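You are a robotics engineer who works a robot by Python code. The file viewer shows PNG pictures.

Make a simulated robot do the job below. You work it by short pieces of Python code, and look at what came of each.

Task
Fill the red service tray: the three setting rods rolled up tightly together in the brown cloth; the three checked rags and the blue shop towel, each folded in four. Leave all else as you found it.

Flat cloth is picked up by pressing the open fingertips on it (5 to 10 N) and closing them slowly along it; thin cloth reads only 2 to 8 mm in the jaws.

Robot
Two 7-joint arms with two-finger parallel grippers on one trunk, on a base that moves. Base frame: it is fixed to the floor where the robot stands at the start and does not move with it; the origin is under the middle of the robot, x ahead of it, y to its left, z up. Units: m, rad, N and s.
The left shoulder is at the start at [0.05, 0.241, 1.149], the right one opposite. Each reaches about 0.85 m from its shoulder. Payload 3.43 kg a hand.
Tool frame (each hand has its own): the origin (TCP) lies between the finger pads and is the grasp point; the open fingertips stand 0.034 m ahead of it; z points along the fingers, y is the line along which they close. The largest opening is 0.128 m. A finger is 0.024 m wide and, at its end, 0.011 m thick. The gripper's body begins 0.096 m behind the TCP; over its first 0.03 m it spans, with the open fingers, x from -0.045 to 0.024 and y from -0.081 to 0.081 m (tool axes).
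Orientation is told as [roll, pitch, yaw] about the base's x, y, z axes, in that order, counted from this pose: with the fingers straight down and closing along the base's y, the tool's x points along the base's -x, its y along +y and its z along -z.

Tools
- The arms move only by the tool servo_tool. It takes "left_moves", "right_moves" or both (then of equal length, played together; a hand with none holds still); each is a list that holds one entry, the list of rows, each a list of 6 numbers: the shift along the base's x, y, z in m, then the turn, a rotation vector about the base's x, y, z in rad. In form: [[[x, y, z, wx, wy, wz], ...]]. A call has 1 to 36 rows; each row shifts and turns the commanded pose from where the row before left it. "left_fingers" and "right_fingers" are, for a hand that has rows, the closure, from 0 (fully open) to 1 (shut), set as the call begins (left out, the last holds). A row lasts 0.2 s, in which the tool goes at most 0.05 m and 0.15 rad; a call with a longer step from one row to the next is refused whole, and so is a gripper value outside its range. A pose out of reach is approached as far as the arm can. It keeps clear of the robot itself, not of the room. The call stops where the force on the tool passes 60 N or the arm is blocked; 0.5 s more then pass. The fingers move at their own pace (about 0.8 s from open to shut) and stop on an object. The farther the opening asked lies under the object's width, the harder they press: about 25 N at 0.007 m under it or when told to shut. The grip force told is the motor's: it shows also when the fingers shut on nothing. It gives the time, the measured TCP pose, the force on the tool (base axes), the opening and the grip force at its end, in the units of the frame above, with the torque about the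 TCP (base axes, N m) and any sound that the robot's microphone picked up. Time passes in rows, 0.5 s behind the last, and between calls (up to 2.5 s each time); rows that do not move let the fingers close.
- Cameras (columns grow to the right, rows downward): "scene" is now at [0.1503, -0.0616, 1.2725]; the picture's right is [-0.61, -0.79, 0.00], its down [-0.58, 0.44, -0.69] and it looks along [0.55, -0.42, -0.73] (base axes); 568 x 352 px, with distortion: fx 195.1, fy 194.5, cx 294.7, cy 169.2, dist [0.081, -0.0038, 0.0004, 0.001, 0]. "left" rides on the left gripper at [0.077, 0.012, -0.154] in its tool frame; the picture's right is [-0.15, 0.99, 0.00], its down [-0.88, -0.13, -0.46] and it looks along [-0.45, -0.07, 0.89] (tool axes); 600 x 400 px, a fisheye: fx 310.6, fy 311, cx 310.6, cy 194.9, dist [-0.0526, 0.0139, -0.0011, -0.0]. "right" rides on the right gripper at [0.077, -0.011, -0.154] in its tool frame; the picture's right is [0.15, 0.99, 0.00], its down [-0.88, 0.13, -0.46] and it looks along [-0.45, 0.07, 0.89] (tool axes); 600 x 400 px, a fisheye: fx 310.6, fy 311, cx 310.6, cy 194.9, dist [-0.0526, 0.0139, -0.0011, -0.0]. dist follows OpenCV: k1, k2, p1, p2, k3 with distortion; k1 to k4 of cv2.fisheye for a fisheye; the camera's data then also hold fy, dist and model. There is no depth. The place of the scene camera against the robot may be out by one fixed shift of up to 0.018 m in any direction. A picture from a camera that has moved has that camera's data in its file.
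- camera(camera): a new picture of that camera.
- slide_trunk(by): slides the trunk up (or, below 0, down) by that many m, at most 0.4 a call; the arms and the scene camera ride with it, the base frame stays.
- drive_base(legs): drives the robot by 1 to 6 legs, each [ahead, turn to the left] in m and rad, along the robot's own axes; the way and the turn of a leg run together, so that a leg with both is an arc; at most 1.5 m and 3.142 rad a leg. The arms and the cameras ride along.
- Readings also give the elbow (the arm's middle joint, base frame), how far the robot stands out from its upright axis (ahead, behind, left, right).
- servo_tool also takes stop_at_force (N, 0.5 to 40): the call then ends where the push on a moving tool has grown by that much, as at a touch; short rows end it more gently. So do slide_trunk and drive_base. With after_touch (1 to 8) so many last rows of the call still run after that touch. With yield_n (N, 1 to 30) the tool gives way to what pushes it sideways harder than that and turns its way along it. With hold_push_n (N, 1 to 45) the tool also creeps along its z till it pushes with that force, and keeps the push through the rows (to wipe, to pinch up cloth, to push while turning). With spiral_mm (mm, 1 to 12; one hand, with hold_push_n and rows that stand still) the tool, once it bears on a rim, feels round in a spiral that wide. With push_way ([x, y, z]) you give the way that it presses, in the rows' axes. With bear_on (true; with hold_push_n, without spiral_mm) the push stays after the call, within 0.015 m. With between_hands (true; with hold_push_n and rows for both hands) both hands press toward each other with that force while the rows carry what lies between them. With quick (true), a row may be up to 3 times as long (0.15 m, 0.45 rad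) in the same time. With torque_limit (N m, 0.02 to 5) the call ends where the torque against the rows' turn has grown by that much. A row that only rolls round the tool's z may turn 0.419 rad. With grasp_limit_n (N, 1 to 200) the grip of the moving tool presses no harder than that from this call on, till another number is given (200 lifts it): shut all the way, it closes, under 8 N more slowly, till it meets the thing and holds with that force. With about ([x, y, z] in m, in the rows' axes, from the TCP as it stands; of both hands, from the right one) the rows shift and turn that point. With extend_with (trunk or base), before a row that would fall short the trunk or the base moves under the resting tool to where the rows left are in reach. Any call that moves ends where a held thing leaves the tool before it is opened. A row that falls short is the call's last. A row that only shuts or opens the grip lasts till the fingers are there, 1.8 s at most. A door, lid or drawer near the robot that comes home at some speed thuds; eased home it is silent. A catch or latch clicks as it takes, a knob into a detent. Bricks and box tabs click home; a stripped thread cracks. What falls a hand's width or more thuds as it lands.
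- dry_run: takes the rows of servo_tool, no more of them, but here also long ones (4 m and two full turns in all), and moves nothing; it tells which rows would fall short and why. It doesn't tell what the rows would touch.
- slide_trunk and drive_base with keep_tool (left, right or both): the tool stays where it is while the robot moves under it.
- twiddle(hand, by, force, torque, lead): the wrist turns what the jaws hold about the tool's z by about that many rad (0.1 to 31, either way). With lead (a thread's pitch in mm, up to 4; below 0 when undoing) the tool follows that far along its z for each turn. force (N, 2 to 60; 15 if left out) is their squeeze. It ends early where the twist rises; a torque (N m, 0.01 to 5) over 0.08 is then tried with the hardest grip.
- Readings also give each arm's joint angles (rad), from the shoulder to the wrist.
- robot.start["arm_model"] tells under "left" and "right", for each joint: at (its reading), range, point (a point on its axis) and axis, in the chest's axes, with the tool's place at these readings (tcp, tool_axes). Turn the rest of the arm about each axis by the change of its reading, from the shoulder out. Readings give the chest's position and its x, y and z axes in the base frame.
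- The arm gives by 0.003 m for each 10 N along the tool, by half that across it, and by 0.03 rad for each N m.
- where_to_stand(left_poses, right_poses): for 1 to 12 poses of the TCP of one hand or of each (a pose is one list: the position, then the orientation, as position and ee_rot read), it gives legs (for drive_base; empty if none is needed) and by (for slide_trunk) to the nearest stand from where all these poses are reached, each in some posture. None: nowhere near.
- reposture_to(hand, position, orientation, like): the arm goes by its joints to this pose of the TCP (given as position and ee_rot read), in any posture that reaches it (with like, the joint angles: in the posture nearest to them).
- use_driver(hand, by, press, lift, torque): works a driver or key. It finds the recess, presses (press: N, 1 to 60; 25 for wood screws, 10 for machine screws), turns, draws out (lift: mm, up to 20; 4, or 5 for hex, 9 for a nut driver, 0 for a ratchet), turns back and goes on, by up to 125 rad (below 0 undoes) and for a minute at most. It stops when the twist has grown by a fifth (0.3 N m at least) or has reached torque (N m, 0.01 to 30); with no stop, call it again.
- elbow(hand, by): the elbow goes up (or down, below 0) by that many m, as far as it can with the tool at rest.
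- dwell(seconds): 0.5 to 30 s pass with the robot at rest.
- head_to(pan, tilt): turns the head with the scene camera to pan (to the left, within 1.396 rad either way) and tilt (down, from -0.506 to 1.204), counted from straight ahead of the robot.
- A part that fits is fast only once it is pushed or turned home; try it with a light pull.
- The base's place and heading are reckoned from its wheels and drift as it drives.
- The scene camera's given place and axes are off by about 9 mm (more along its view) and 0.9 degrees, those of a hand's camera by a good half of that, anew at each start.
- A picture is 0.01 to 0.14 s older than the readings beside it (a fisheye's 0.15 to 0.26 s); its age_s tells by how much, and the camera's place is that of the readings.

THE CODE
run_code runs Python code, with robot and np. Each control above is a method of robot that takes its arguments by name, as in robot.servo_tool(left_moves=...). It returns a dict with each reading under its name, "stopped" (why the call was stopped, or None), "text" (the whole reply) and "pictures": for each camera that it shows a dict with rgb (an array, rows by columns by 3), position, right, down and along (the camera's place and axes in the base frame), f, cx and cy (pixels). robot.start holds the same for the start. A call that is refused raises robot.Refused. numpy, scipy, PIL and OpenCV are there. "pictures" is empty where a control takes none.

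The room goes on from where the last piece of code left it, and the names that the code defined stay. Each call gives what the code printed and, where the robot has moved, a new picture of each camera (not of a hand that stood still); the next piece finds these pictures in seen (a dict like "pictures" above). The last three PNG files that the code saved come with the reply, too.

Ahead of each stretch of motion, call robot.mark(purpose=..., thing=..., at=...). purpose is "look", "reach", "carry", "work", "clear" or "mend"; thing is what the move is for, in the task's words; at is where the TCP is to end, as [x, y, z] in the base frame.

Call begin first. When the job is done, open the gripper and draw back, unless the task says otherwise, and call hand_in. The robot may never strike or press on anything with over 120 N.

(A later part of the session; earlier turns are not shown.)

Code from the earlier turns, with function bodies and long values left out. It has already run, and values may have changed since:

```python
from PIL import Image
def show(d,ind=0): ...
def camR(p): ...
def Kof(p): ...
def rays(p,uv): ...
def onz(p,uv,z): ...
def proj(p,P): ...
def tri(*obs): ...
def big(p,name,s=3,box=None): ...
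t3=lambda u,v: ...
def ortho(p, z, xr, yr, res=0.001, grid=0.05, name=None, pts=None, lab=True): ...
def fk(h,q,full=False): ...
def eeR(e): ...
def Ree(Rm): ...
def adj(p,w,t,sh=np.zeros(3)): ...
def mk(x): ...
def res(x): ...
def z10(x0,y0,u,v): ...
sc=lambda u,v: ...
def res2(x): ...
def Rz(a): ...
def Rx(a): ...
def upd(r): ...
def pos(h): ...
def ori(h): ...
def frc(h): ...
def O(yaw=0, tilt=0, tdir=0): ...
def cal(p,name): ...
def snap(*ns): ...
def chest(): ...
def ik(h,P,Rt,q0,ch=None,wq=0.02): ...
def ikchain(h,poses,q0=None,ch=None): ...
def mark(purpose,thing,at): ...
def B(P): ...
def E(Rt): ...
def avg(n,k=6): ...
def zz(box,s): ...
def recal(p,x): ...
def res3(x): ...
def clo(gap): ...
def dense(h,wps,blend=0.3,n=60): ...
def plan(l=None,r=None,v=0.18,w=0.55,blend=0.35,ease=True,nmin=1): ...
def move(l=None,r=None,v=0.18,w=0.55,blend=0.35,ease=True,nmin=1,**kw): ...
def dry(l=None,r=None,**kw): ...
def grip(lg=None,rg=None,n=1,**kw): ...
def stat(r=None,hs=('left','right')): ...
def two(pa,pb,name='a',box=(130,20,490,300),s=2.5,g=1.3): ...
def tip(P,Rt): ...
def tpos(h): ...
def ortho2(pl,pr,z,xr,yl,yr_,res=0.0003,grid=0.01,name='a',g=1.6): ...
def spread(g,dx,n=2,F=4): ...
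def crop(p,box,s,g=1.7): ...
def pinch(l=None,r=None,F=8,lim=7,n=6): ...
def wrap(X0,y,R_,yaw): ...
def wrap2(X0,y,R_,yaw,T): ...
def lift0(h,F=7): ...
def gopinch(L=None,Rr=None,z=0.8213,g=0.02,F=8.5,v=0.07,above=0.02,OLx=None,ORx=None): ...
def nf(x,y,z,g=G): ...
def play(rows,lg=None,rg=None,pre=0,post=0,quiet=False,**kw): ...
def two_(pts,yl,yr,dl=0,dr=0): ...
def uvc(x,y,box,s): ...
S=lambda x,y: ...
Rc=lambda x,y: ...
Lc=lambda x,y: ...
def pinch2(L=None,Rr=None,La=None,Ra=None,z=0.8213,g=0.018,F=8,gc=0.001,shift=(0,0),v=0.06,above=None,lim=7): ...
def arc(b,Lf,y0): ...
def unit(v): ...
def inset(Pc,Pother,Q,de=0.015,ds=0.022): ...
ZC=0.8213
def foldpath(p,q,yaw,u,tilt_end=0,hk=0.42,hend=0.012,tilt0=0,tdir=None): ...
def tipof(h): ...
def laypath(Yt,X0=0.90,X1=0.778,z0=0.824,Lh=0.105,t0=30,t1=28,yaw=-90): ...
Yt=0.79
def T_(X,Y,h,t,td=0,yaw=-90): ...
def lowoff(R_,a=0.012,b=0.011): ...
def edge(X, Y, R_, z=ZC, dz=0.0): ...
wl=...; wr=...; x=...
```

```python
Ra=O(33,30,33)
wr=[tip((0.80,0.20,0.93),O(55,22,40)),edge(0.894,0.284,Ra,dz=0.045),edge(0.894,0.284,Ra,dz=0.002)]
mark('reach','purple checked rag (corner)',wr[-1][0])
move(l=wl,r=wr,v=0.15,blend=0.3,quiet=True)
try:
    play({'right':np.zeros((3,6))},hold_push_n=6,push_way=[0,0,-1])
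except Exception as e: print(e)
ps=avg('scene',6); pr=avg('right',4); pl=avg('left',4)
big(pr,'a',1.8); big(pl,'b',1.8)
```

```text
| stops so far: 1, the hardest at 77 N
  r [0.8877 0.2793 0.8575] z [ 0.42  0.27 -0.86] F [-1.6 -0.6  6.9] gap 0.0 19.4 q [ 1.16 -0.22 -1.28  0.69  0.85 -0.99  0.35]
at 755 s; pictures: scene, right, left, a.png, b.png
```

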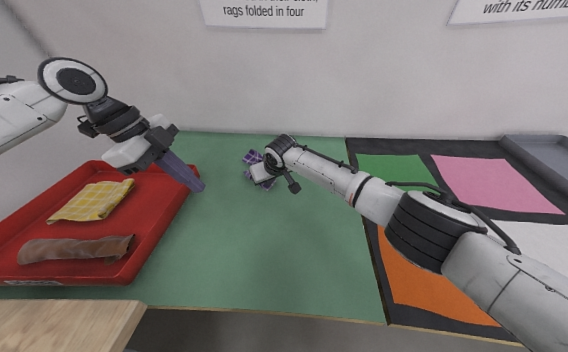

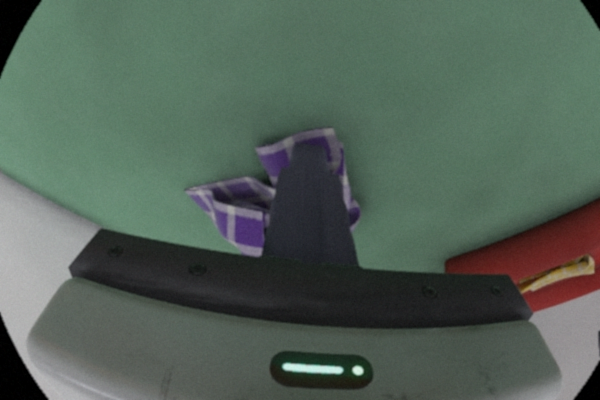

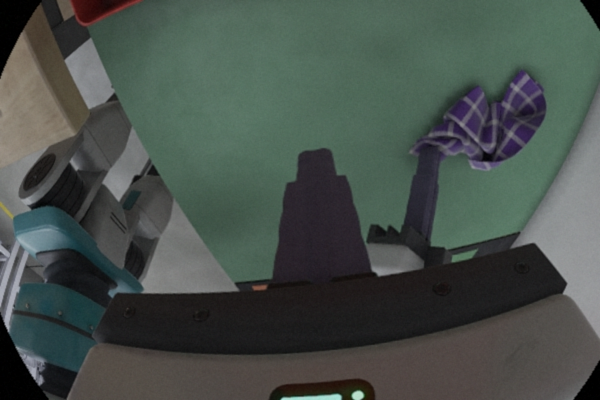

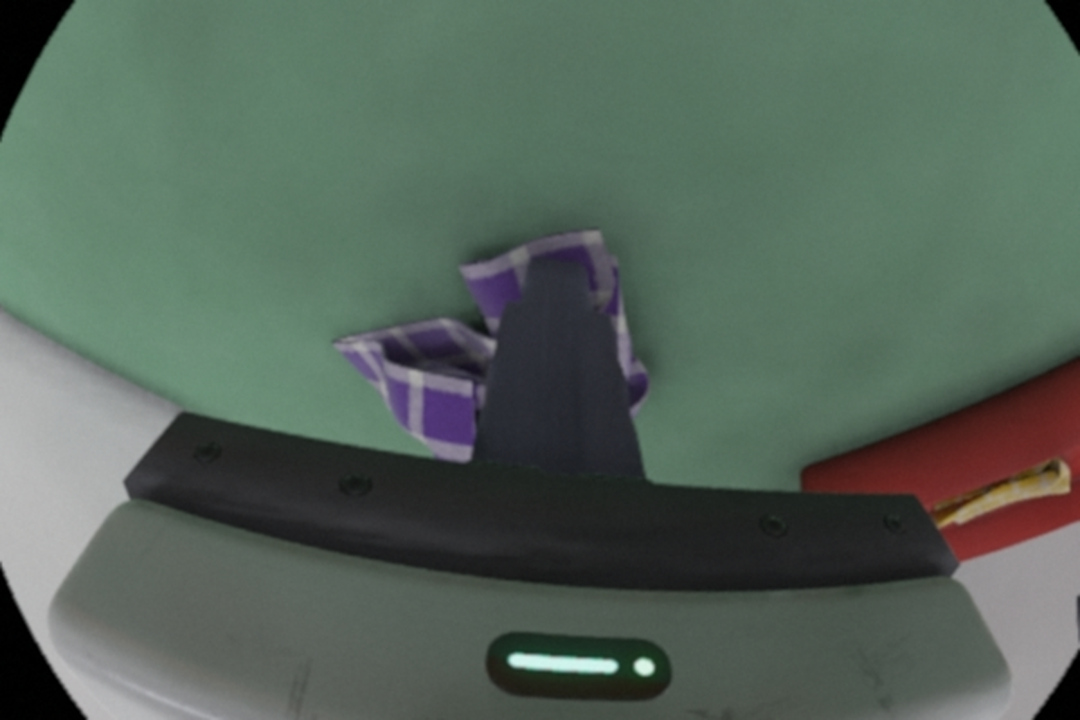

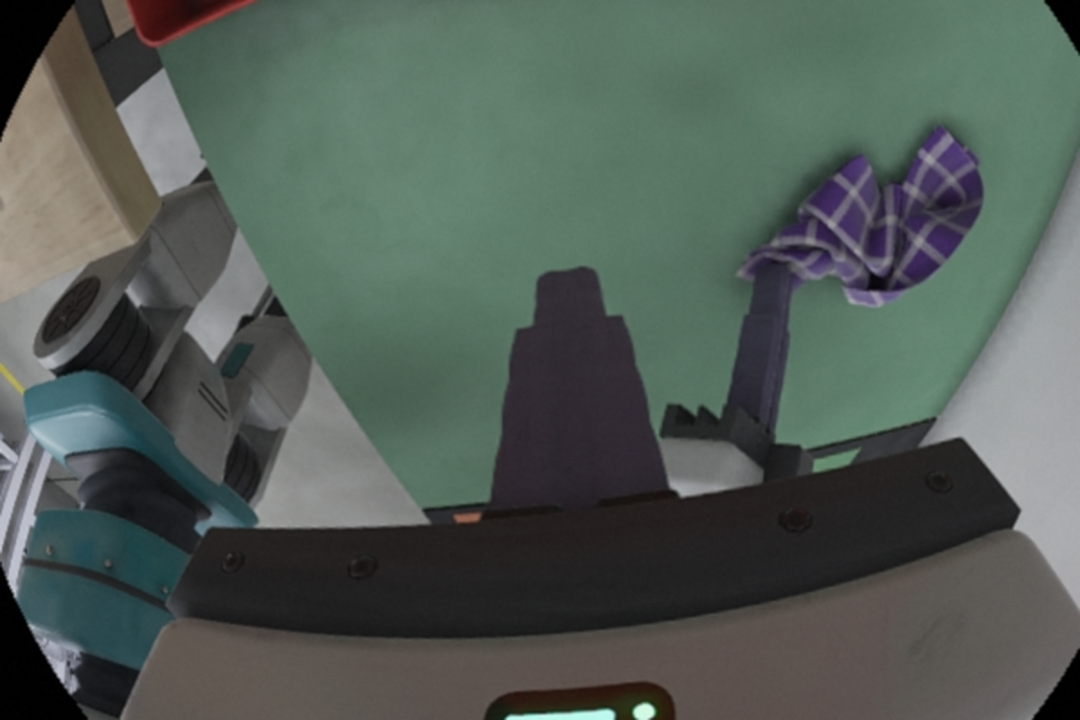

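```python
dz0=tipof('right')[2]-edge(0.894,0.284,Ra)[0][2]-0.034*Ra[2,2]; print(dz0)
wr=[edge(0.80,0.212,O(42,24,34),dz=dz0),edge(0.70,0.135,O(54,15,36),dz=dz0),edge(0.60,0.058,O(66,6,38),dz=dz0)]
mark('work','purple checked rag (pull it open)',wr[-1][0])
move(r=wr,v=0.12,blend=0.4,hold_push_n=6,push_way=[0,0,-1])
ps=avg('scene',8); pr=avg('right',4); pl=avg('left',4)
ortho(ps,0.826,(0.52,1.1),(-0.05,0.48),0.0007,0.05,'a'); big(pl,'b',1.8); big(pr,'c',1.8)
```

```text
0.0008131272884245033
  | stops so far: 1, the hardest at 77 N
  r [0.6031 0.0613 0.8578] z [ 0.08  0.06 -0.99] F [0.7 1.2 4.5] gap 0.0 19.6 q [ 1.01  0.61 -1.4   2.14  1.03 -1.61  0.3 ]
at 758 s; pictures: scene, right, a.png, b.png, c.png
```

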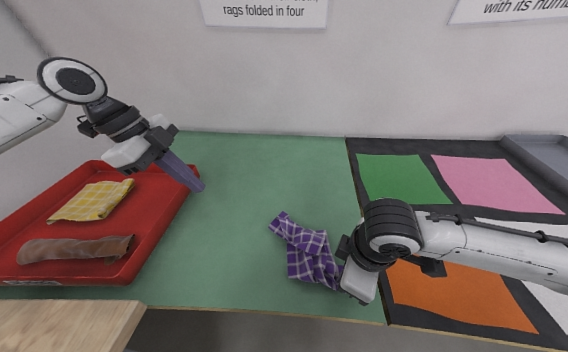

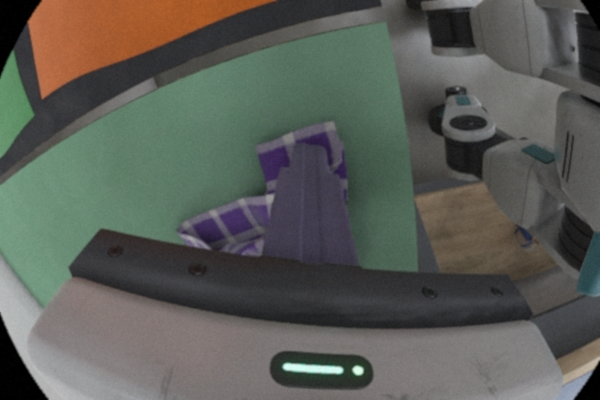

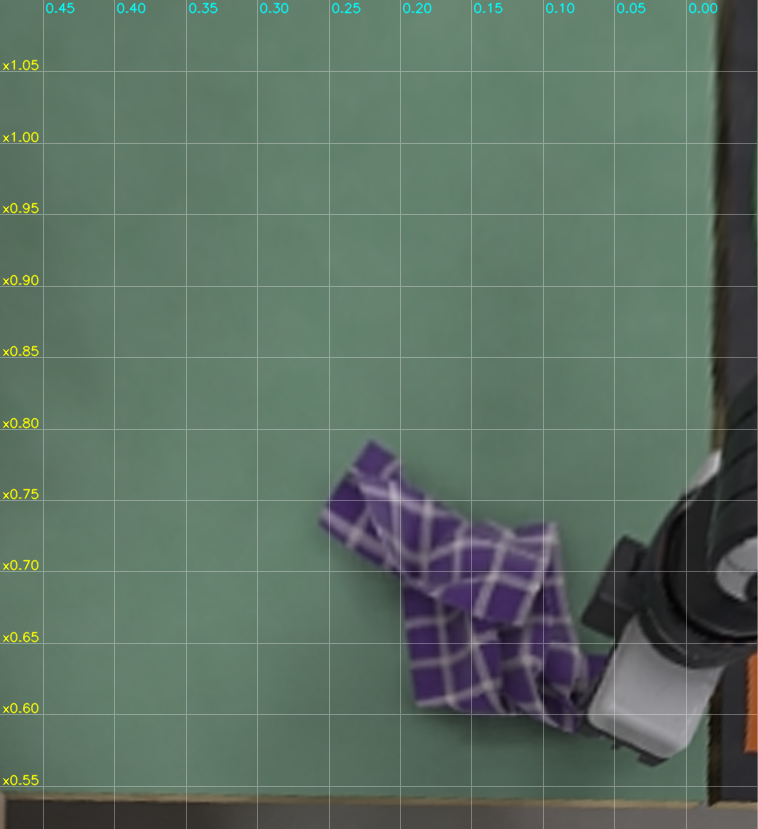

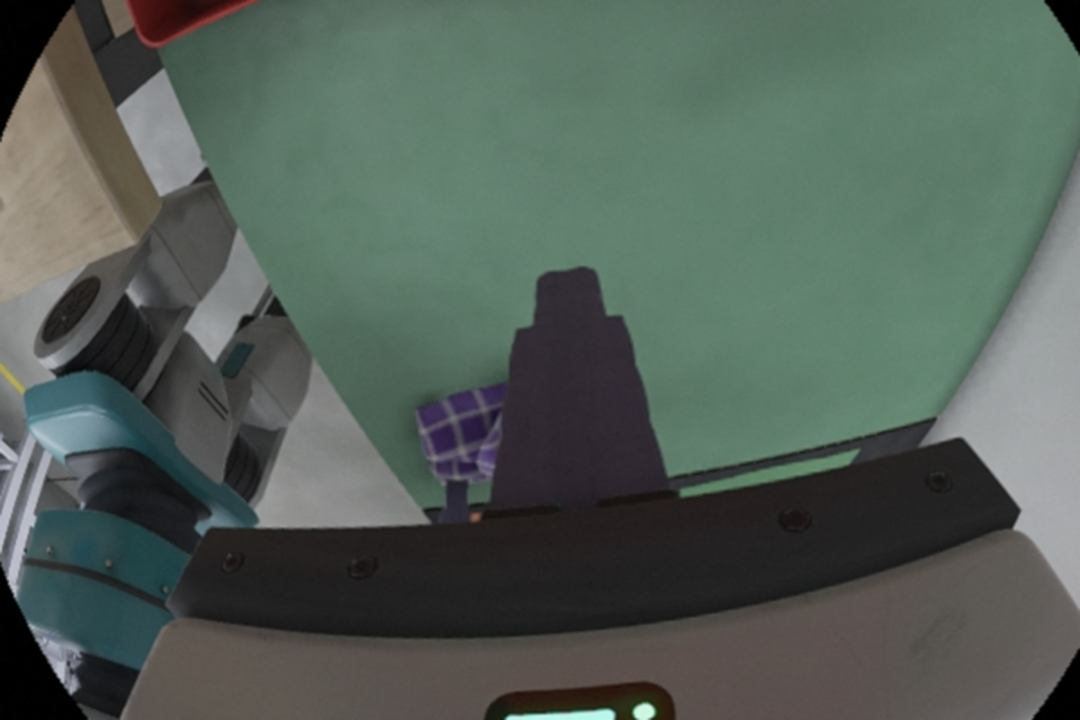

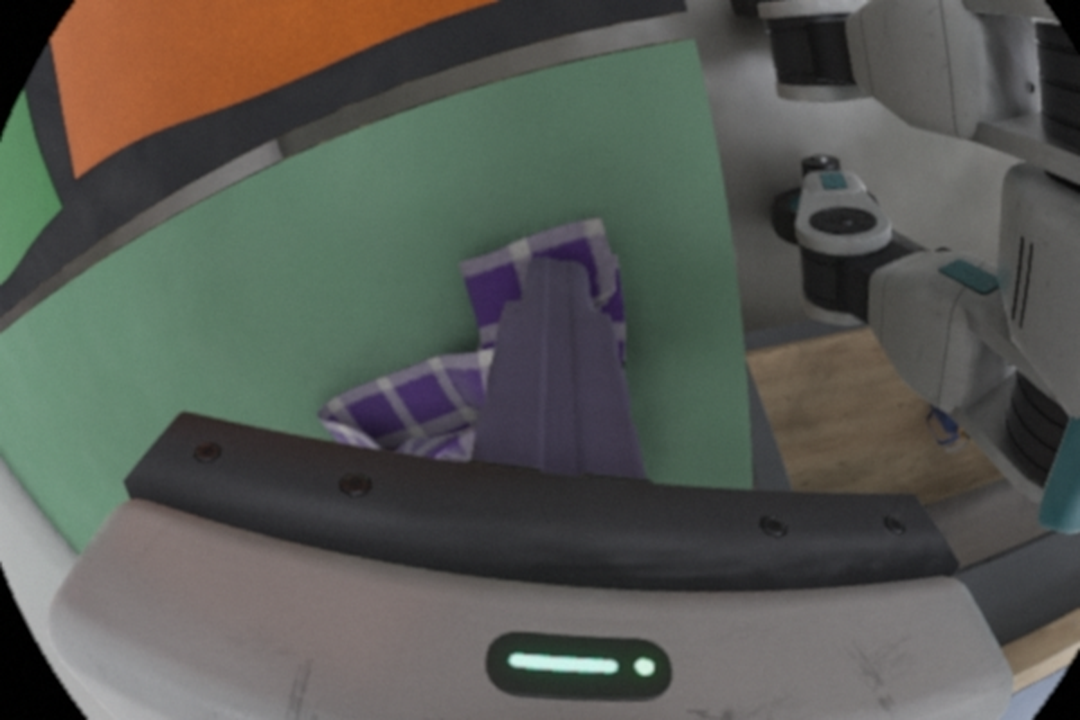

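```python
wl=[tip((0.78,0.32,0.95),O(-55,12,-70)),tip((0.80,0.21,0.93),O(-25,5,-40))]
x=dry(l=wl)
if 'every row' in x['text']:
    mark('reach','purple checked rag (second corner)',wl[-1][0])
    move(l=wl,v=0.16)
    ps=avg('scene',10); pl=avg('left',6)
    a=ortho(pl,0.828,(0.56,0.82),(0.02,0.29),0.0004,0.02); b=ortho(ps,0.828,(0.56,0.82),(0.02,0.29),0.0004,0.02)
    Image.fromarray(np.clip(np.hstack([a,b])*1.5,0,255).astype(np.uint8)).save('a.png')
    Image.fromarray(crop(pl,(150,0,450,220),4,1.6)).save('b.png')
```

```text
DRY every row is in reach
  | stops so far: 1, the hardest at 77 N
  l [0.7981 0.2124 0.9631] z [ 0.06 -0.06 -1.  ] F [-0.7  0.9  0.7] gap 0.0 18.6 q [ 1.26  0.25 -1.11  1.34  1.16 -1.76  0.52]
at 761 s; pictures: scene, left, a.png, b.png
```

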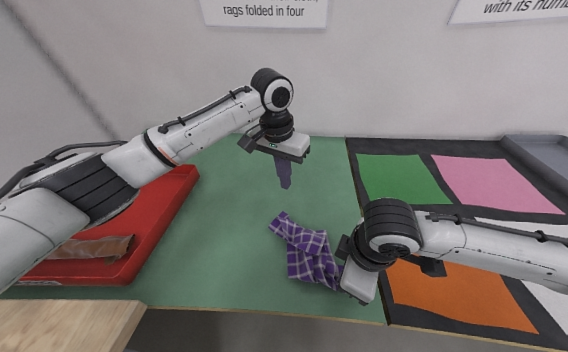

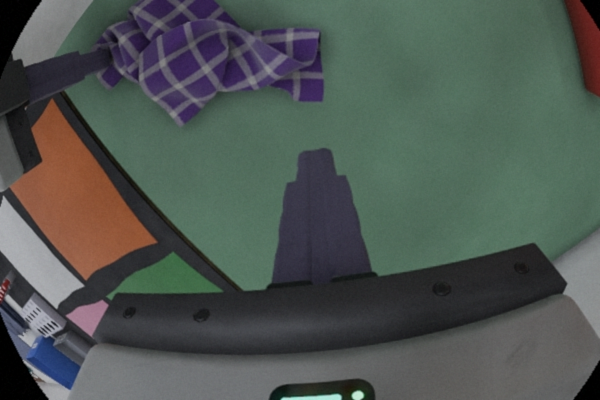

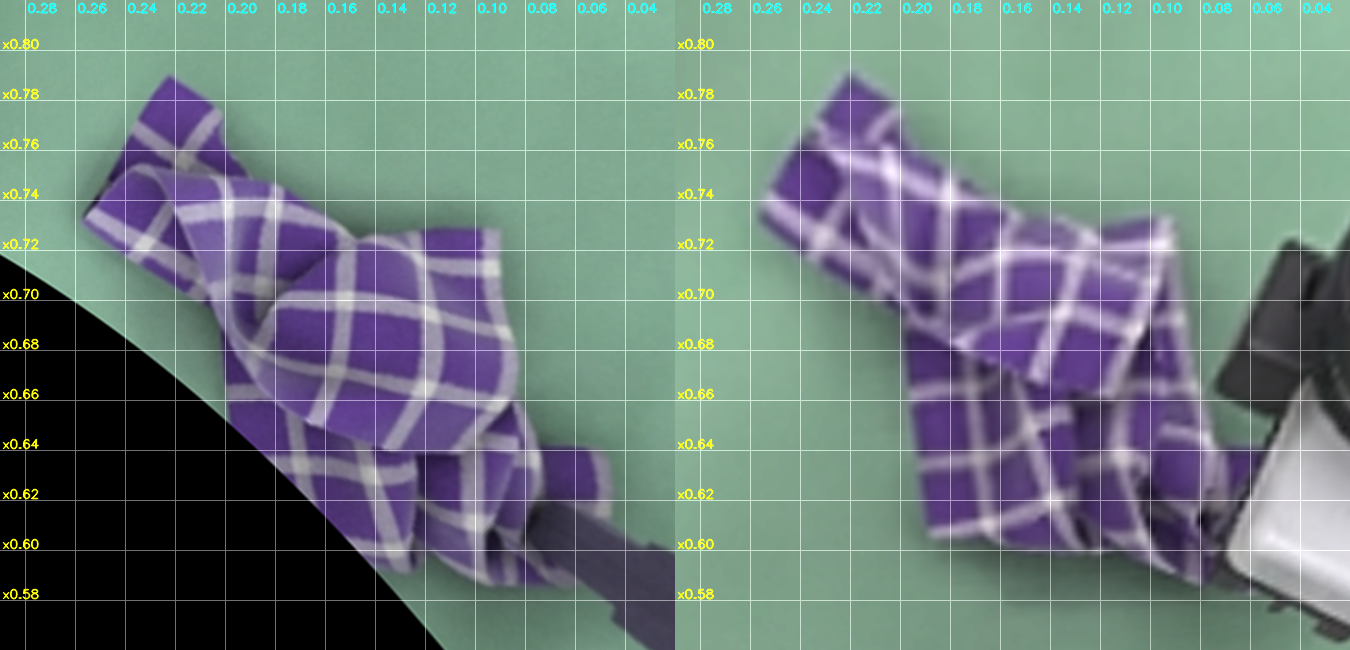

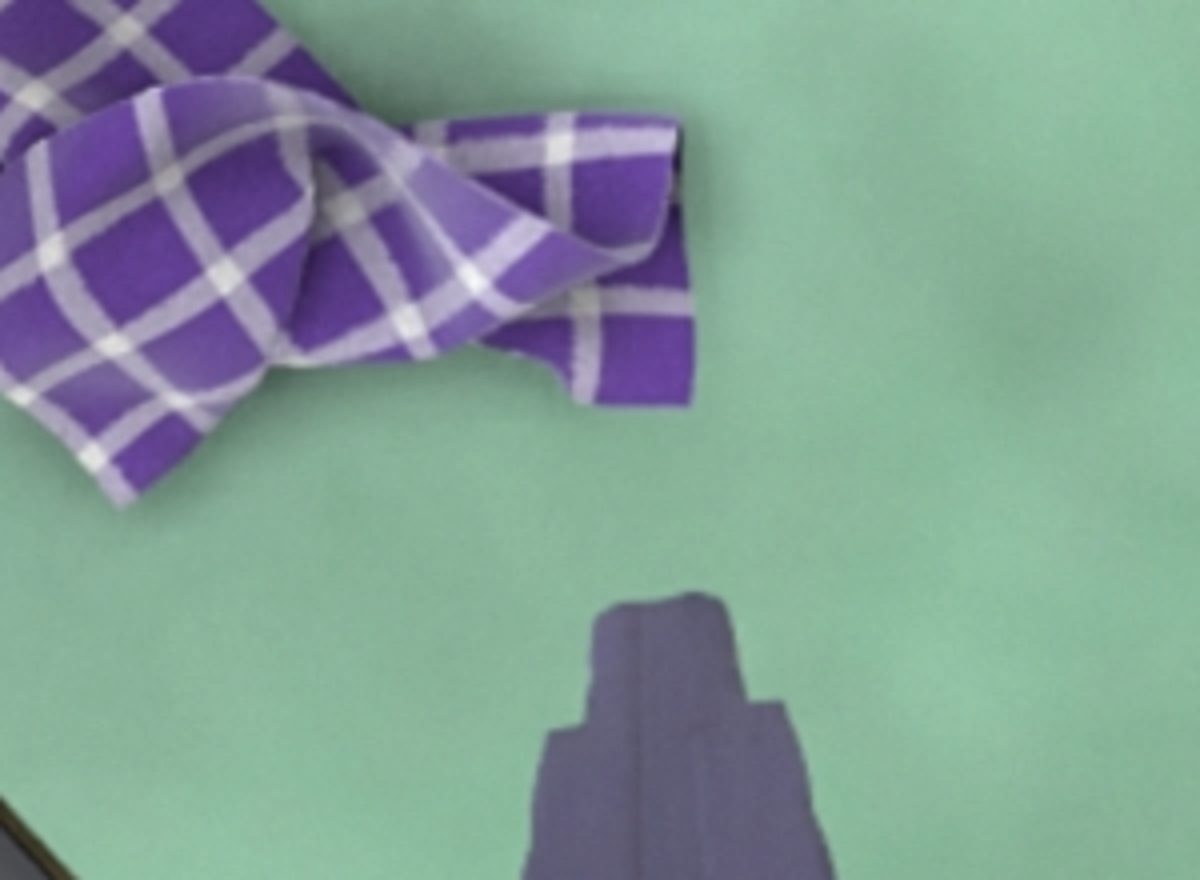

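```python
pr=avg('right',10); pl=avg('left',10)
Image.fromarray(crop(pr,(170,100,370,260),6,1.7)).save('a.png')
Image.fromarray(crop(pl,(70,0,250,135),6.5,1.9)).save('b.png')
Image.fromarray(crop(avg('scene',16),(260,200,360,300),10,1.6)).save('c.png')
```

```text
at 761 s; pictures: a.png, b.png, c.png
```

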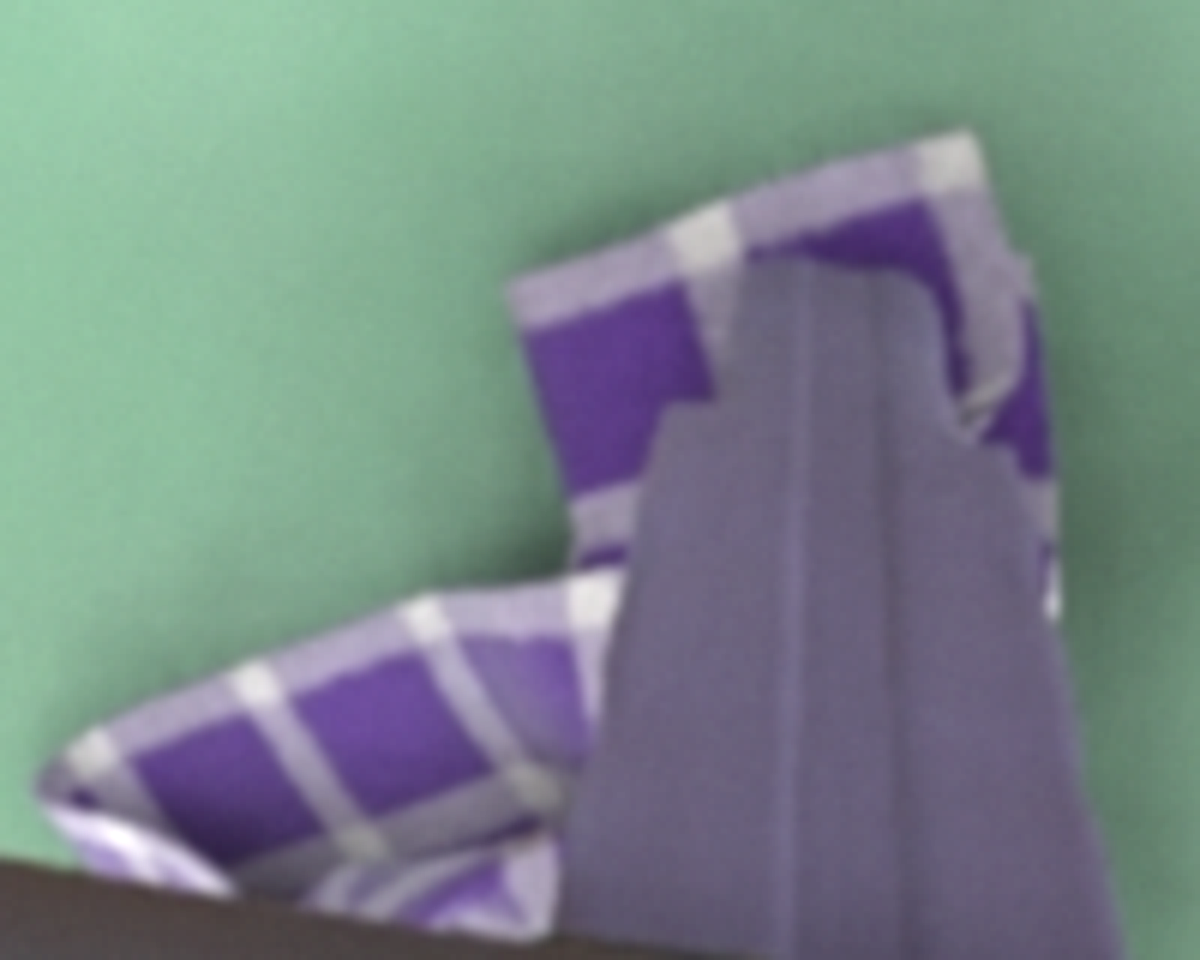

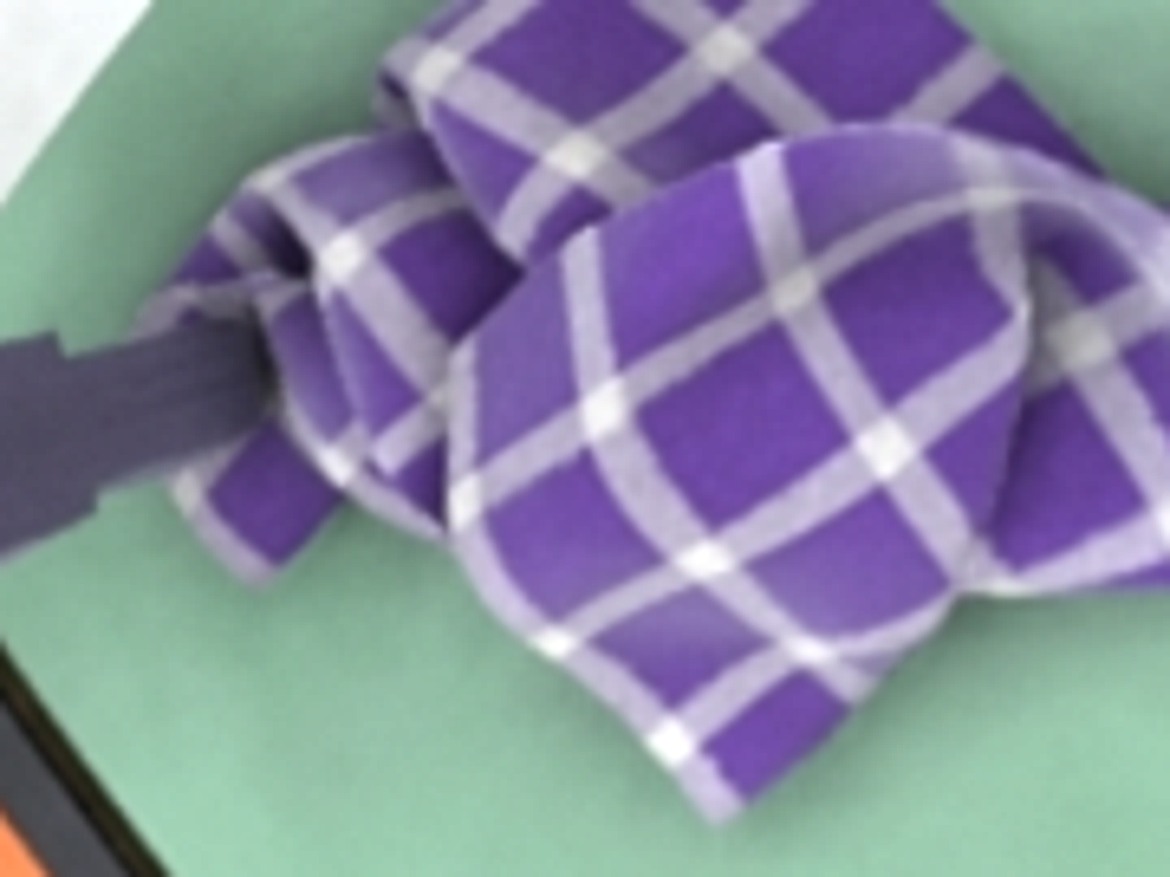

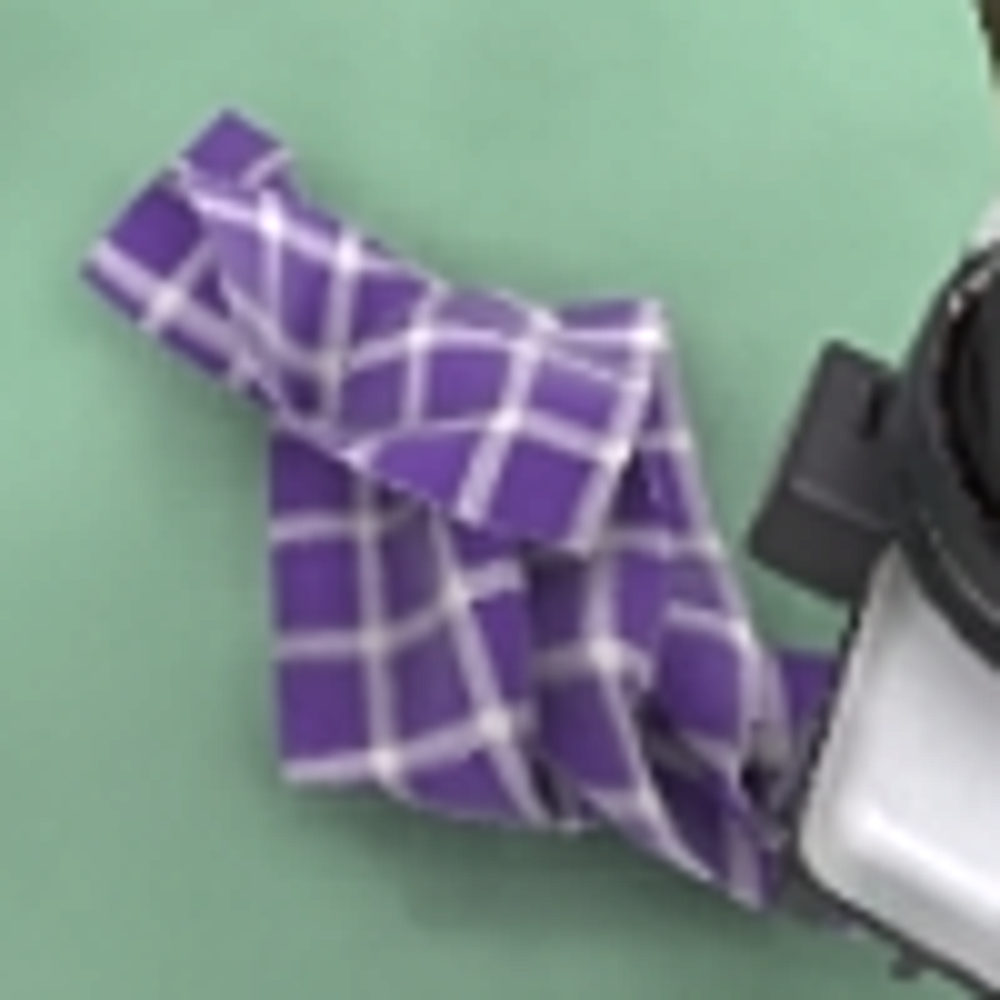

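```python
Rc=O(-34,0,0)
w1=[tip((0.779,0.221,0.86),Rc),tip((0.776,0.221,ZC+0.002),Rc)]
w2=[tip((0.82,0.245,ZC),Rc),tip((0.865,0.275,ZC),O(-34,4,-10))]
x=dry(l=w1+w2)
if 'every row' in x['text']:
    mark('work','purple checked rag (pull it open)',w2[-1][0])
    move(l=w1,v=0.1,quiet=True)
    play({'left':np.zeros((3,6))},hold_push_n=6)
    z0=tipof('left')[2]
    move(l=[tip((0.82,0.245,z0),Rc),tip((0.865,0.275,z0+0.0008),O(-34,4,-10))],v=0.07,hold_push_n=6)
    ps=avg('scene',10); pl=avg('left',6)
    a=ortho(pl,0.828,(0.56,0.92),(0.0,0.36),0.0005,0.02); b=ortho(ps,0.828,(0.56,0.92),(0.0,0.36),0.0005,0.02)
    Image.fromarray(np.clip(np.hstack([a,b])*1.5,0,255).astype(np.uint8)).save('a.png')
```

```text
DRY every row is in reach
  | stops so far: 1, the hardest at 77 N
  l [0.7761 0.2204 0.8558] z [ 0.  0. -1.] F [ 1.3 -2.6  6.4] gap 0.0 18.9 q [ 1.12  0.25 -1.24  1.28  1.09 -1.64  0.36]
  | stops so far: 1, the hardest at 77 N
  l [0.8621 0.2743 0.8564] z [ 0.06 -0.02 -1.  ] F [-4.2 -4.3  7.4] gap 0.0 18.4 q [ 1.19  0.22 -1.19  0.92  1.08 -1.51  0.04]
at 767 s; pictures: scene, left, a.png
```

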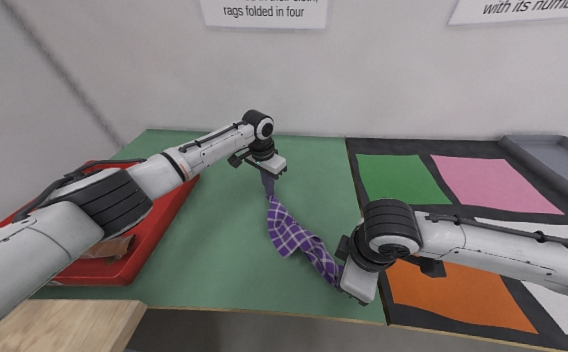

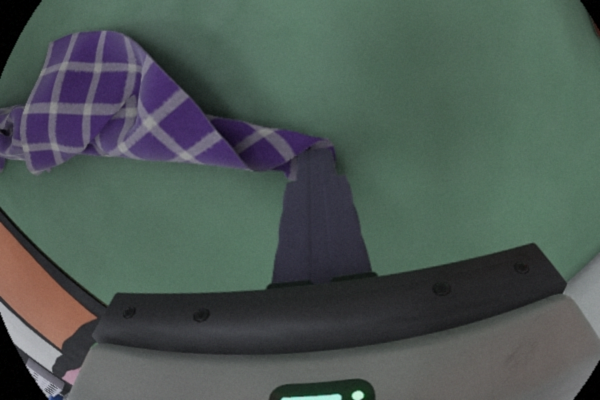

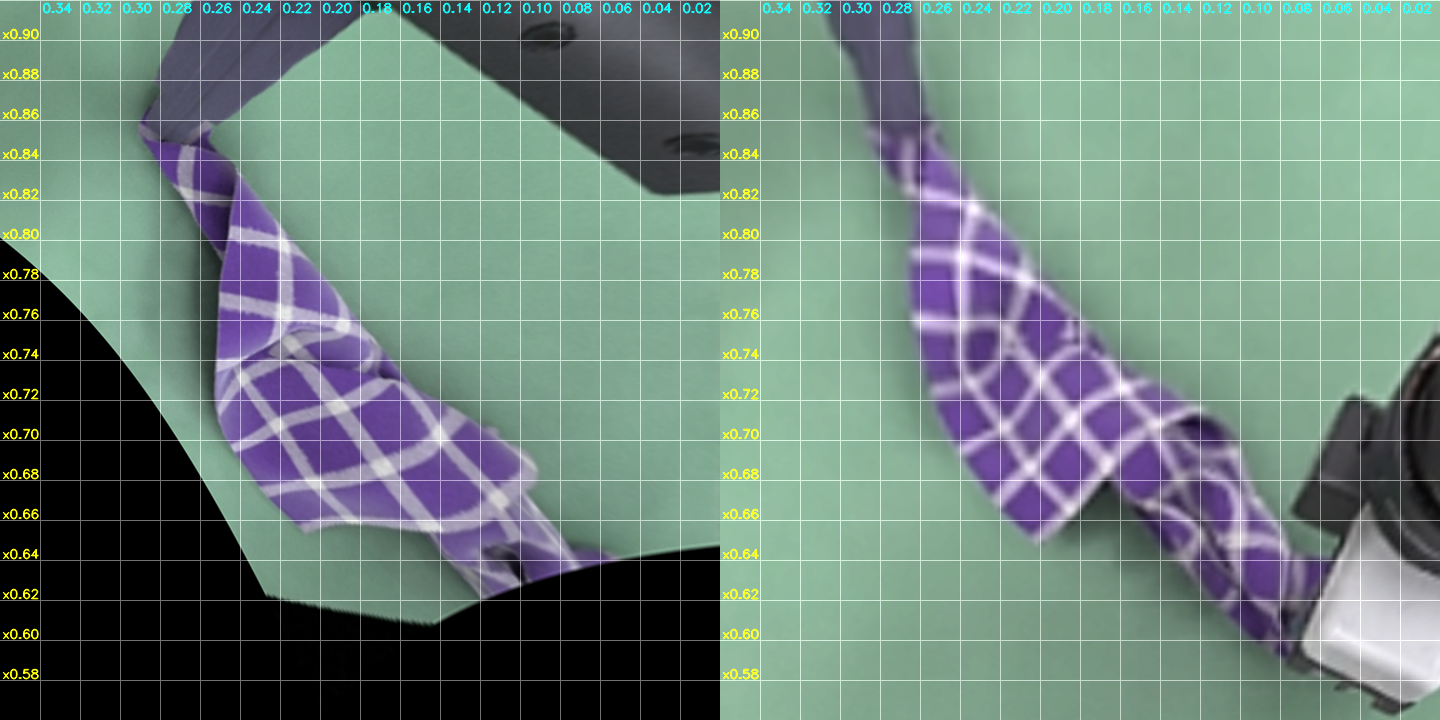

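```python
tl=tipof('left'); tr=tipof('right')
wl=[tip(tl+[-0.005,-0.004,0.025],ori('left')),tip((0.83,0.32,0.90),O(-55,6,-40)),tip((0.78,0.39,0.93),O(-85,18,-85))]
wr=[tip(tr+[0.004,0.004,0.03],ori('right')),tip((0.63,0.13,0.895),O(78,3,38)),tip((0.665,0.215,0.895),O(88))]
x=dry(l=wl,r=wr)
if 'every row' in x['text']:
    mark('reach','purple checked rag (top corner)',wr[-1][0])
    move(l=wl,r=wr,v=0.14,rg=0.036,post=2)
    ps=avg('scene',10); pl=avg('left',6); pr=avg('right',6)
    a=ortho(pr,0.828,(0.56,0.92),(0.0,0.34),0.0005,0.02); b=ortho(pl,0.828,(0.56,0.92),(0.0,0.34),0.0005,0.02)
    Image.fromarray(np.clip(np.hstack([a,b])*1.5,0,255).astype(np.uint8)).save('a.png')
    big(pr,'b',2)
```

```text
DRY every row is in reach
  | stops so far: 1, the hardest at 77 N
  l [0.7795 0.4022 0.9621] z [ 0.04 -0.31 -0.95] F [ 3.2 -1.   1.4] gap 0.0 19.4 q [ 1.13  0.84 -0.98  1.52  1.51 -1.59 -0.89]
  r [0.6646 0.2134 0.9276] z [-0.01 -0.   -1.  ] F [-0.6 -0.1 -0.8] gap 0.0361 0.1 q [ 1.26  0.03 -1.36  1.52  1.25 -1.75 -0.11]
at 770 s; pictures: scene, right, left, a.png, b.png
```

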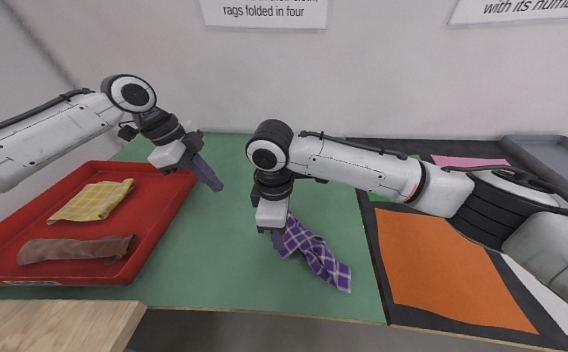

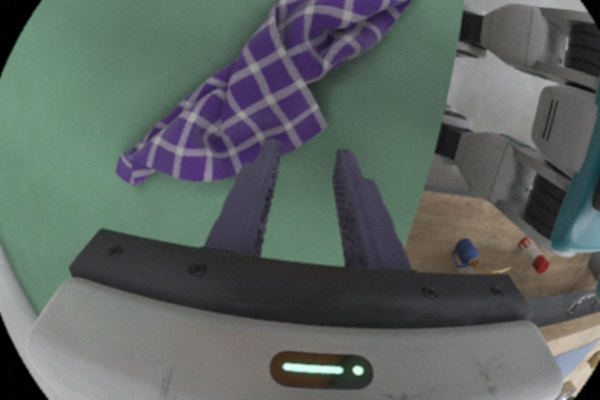

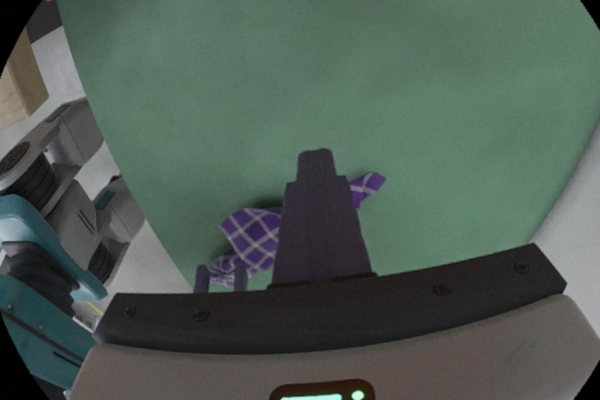

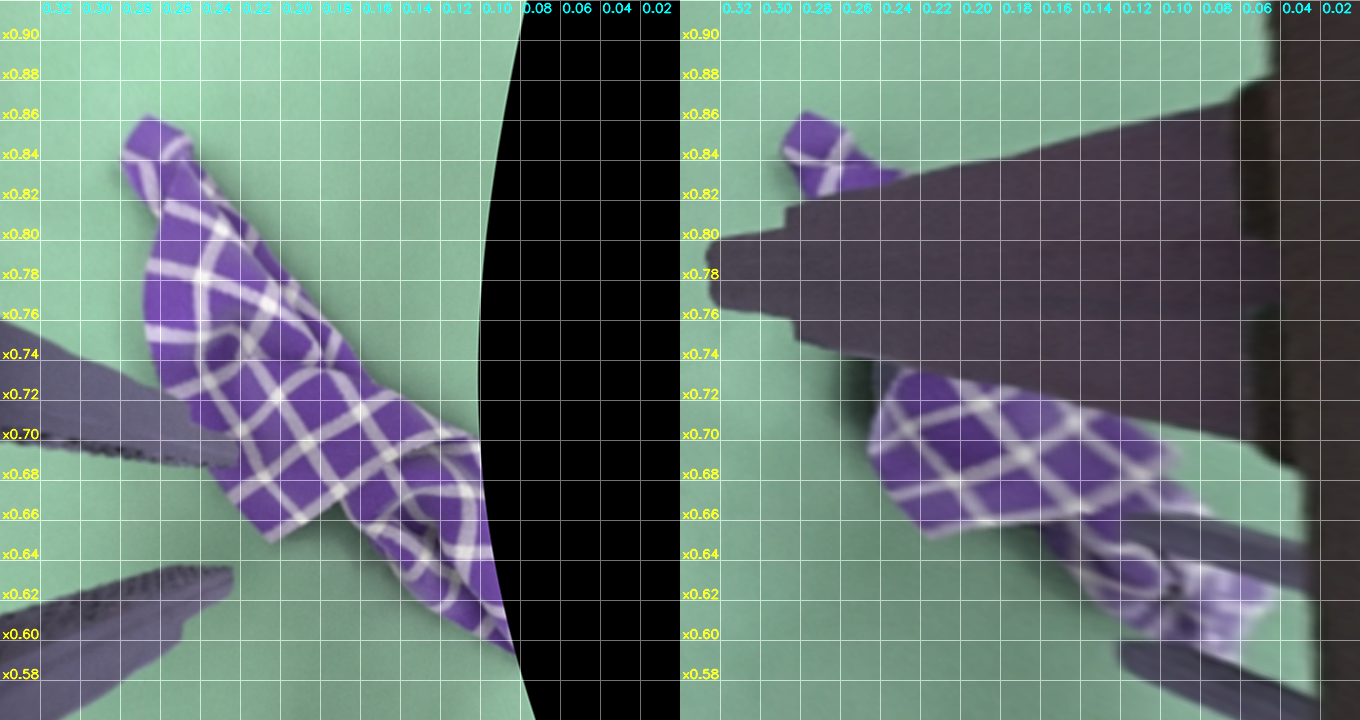

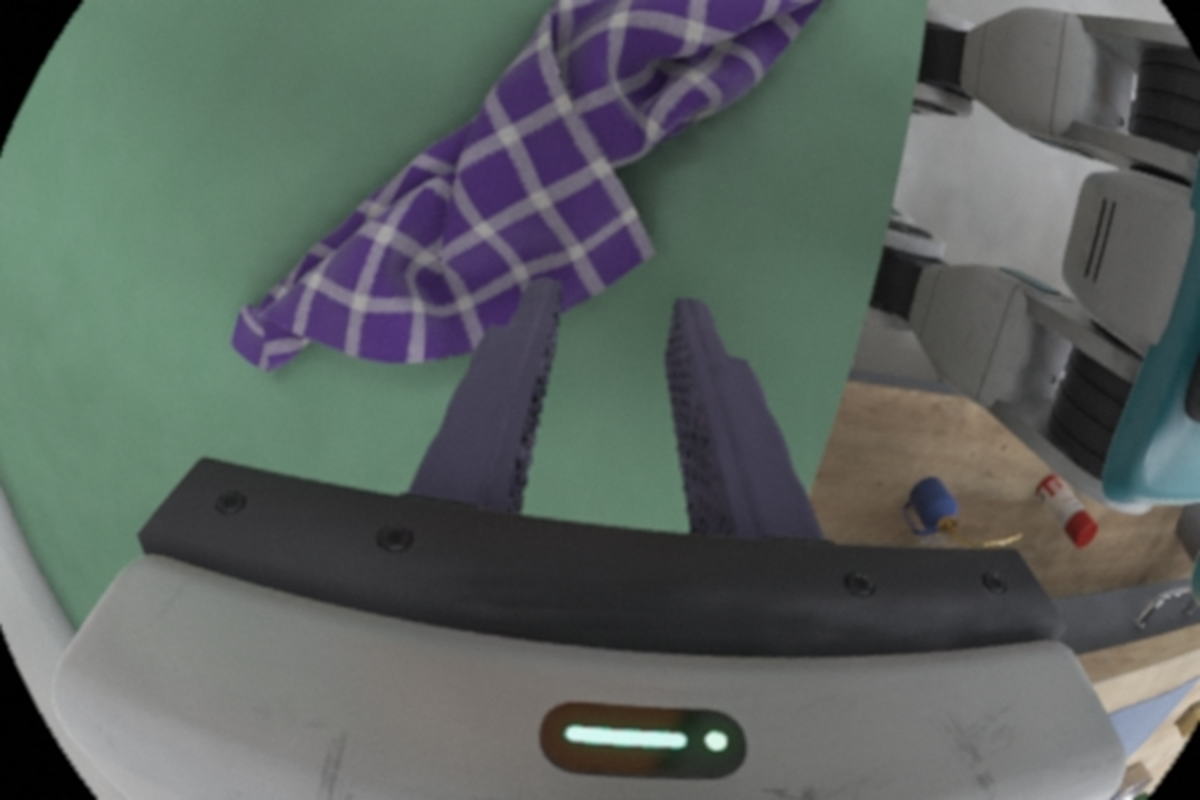

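```python
Rq=O(87)
mark('reach','purple checked rag (top corner)',(0.686,0.205,0.855))
move(r=[tip((0.684,0.206,0.86),Rq),tip((0.686,0.205,ZC+0.0018),Rq)],v=0.07,blend=0.25,grasp_limit_n=14,quiet=True)
play({'right':np.zeros((3,6))},hold_push_n=9,quiet=True)
play({'right':np.zeros((7,6))},rg=0.001,grasp_limit_n=7,hold_push_n=9)
pr=avg('right',4); big(pr,'a',3,(130,20,470,260))
```

```text
| stops so far: 1, the hardest at 77 N
  r [0.6871 0.2064 0.8581] z [ 0.01 -0.   -1.  ] F [-0.5  0.4  9. ] gap 0.0025 8.1 q [ 1.17  0.04 -1.44  1.4   1.14 -1.61 -0.2 ]
at 777 s; pictures: scene, right, a.png
```

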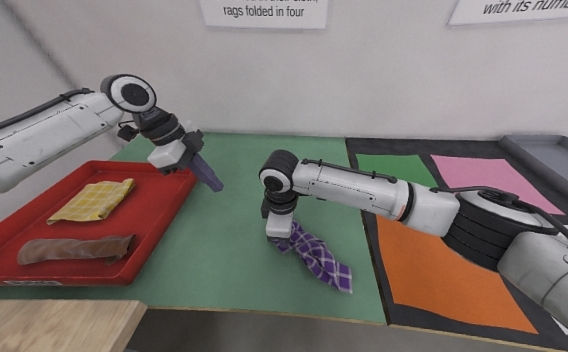

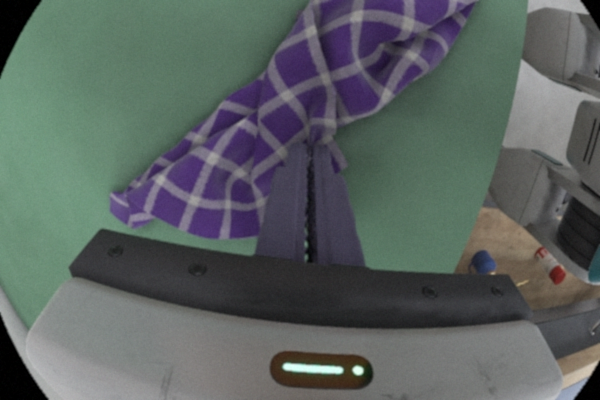

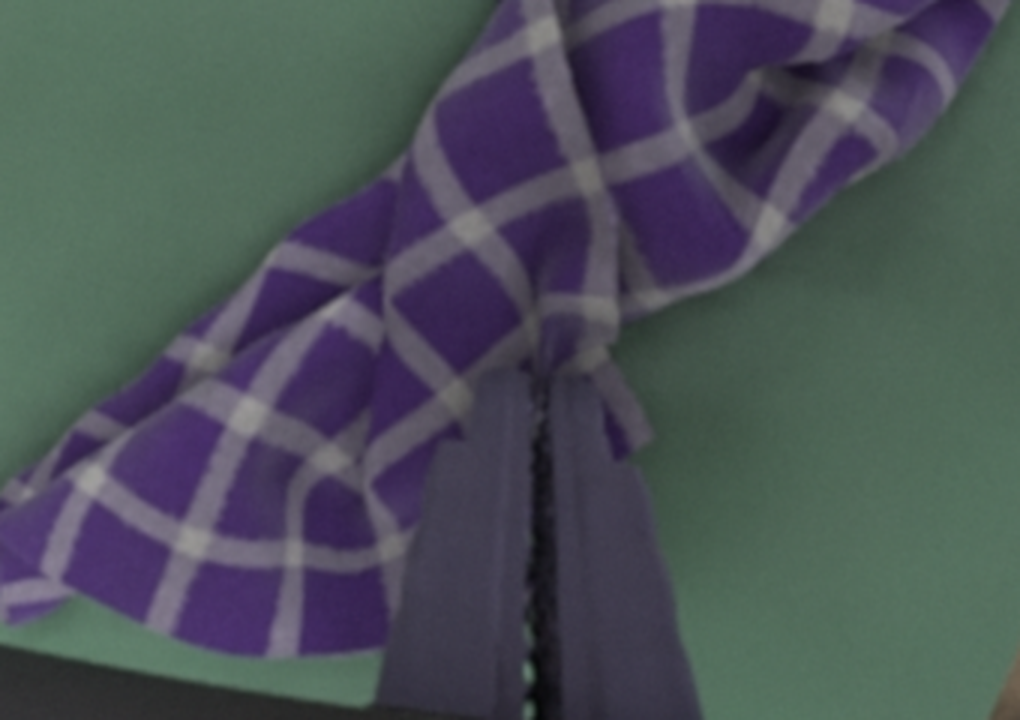

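```python
wr=[tip((0.70,0.20,0.93),O(92,4,40)),tip((0.74,0.22,1.08),O(110,22,40)),tip((0.79,0.265,1.225),O(128,42,40))]
x=dry(r=wr)
if 'every row' in x['text']:
    mark('work','purple checked rag (hang it from a corner)',wr[-1][0])
    move(r=wr,v=0.18,rg=0.0,grasp_limit_n=14,post=3)
    ps=avg('scene',6); pl=avg('left',4); pr=avg('right',4)
    big(ps,'a',3,(130,0,430,300)); big(pl,'b',1.6); big(pr,'c',1.6)
```

```text
DRY every row is in reach
  | stops so far: 1, the hardest at 77 N
  r [0.7714 0.249  1.2485] z [ 0.51  0.43 -0.75] F [-0.7  1.3 -1.8] gap 0.0023 14.6 q [ 1.72  0.1  -1.03  1.52  1.22 -1.57 -0.88]
at 781 s; pictures: scene, right, a.png, b.png, c.png
```

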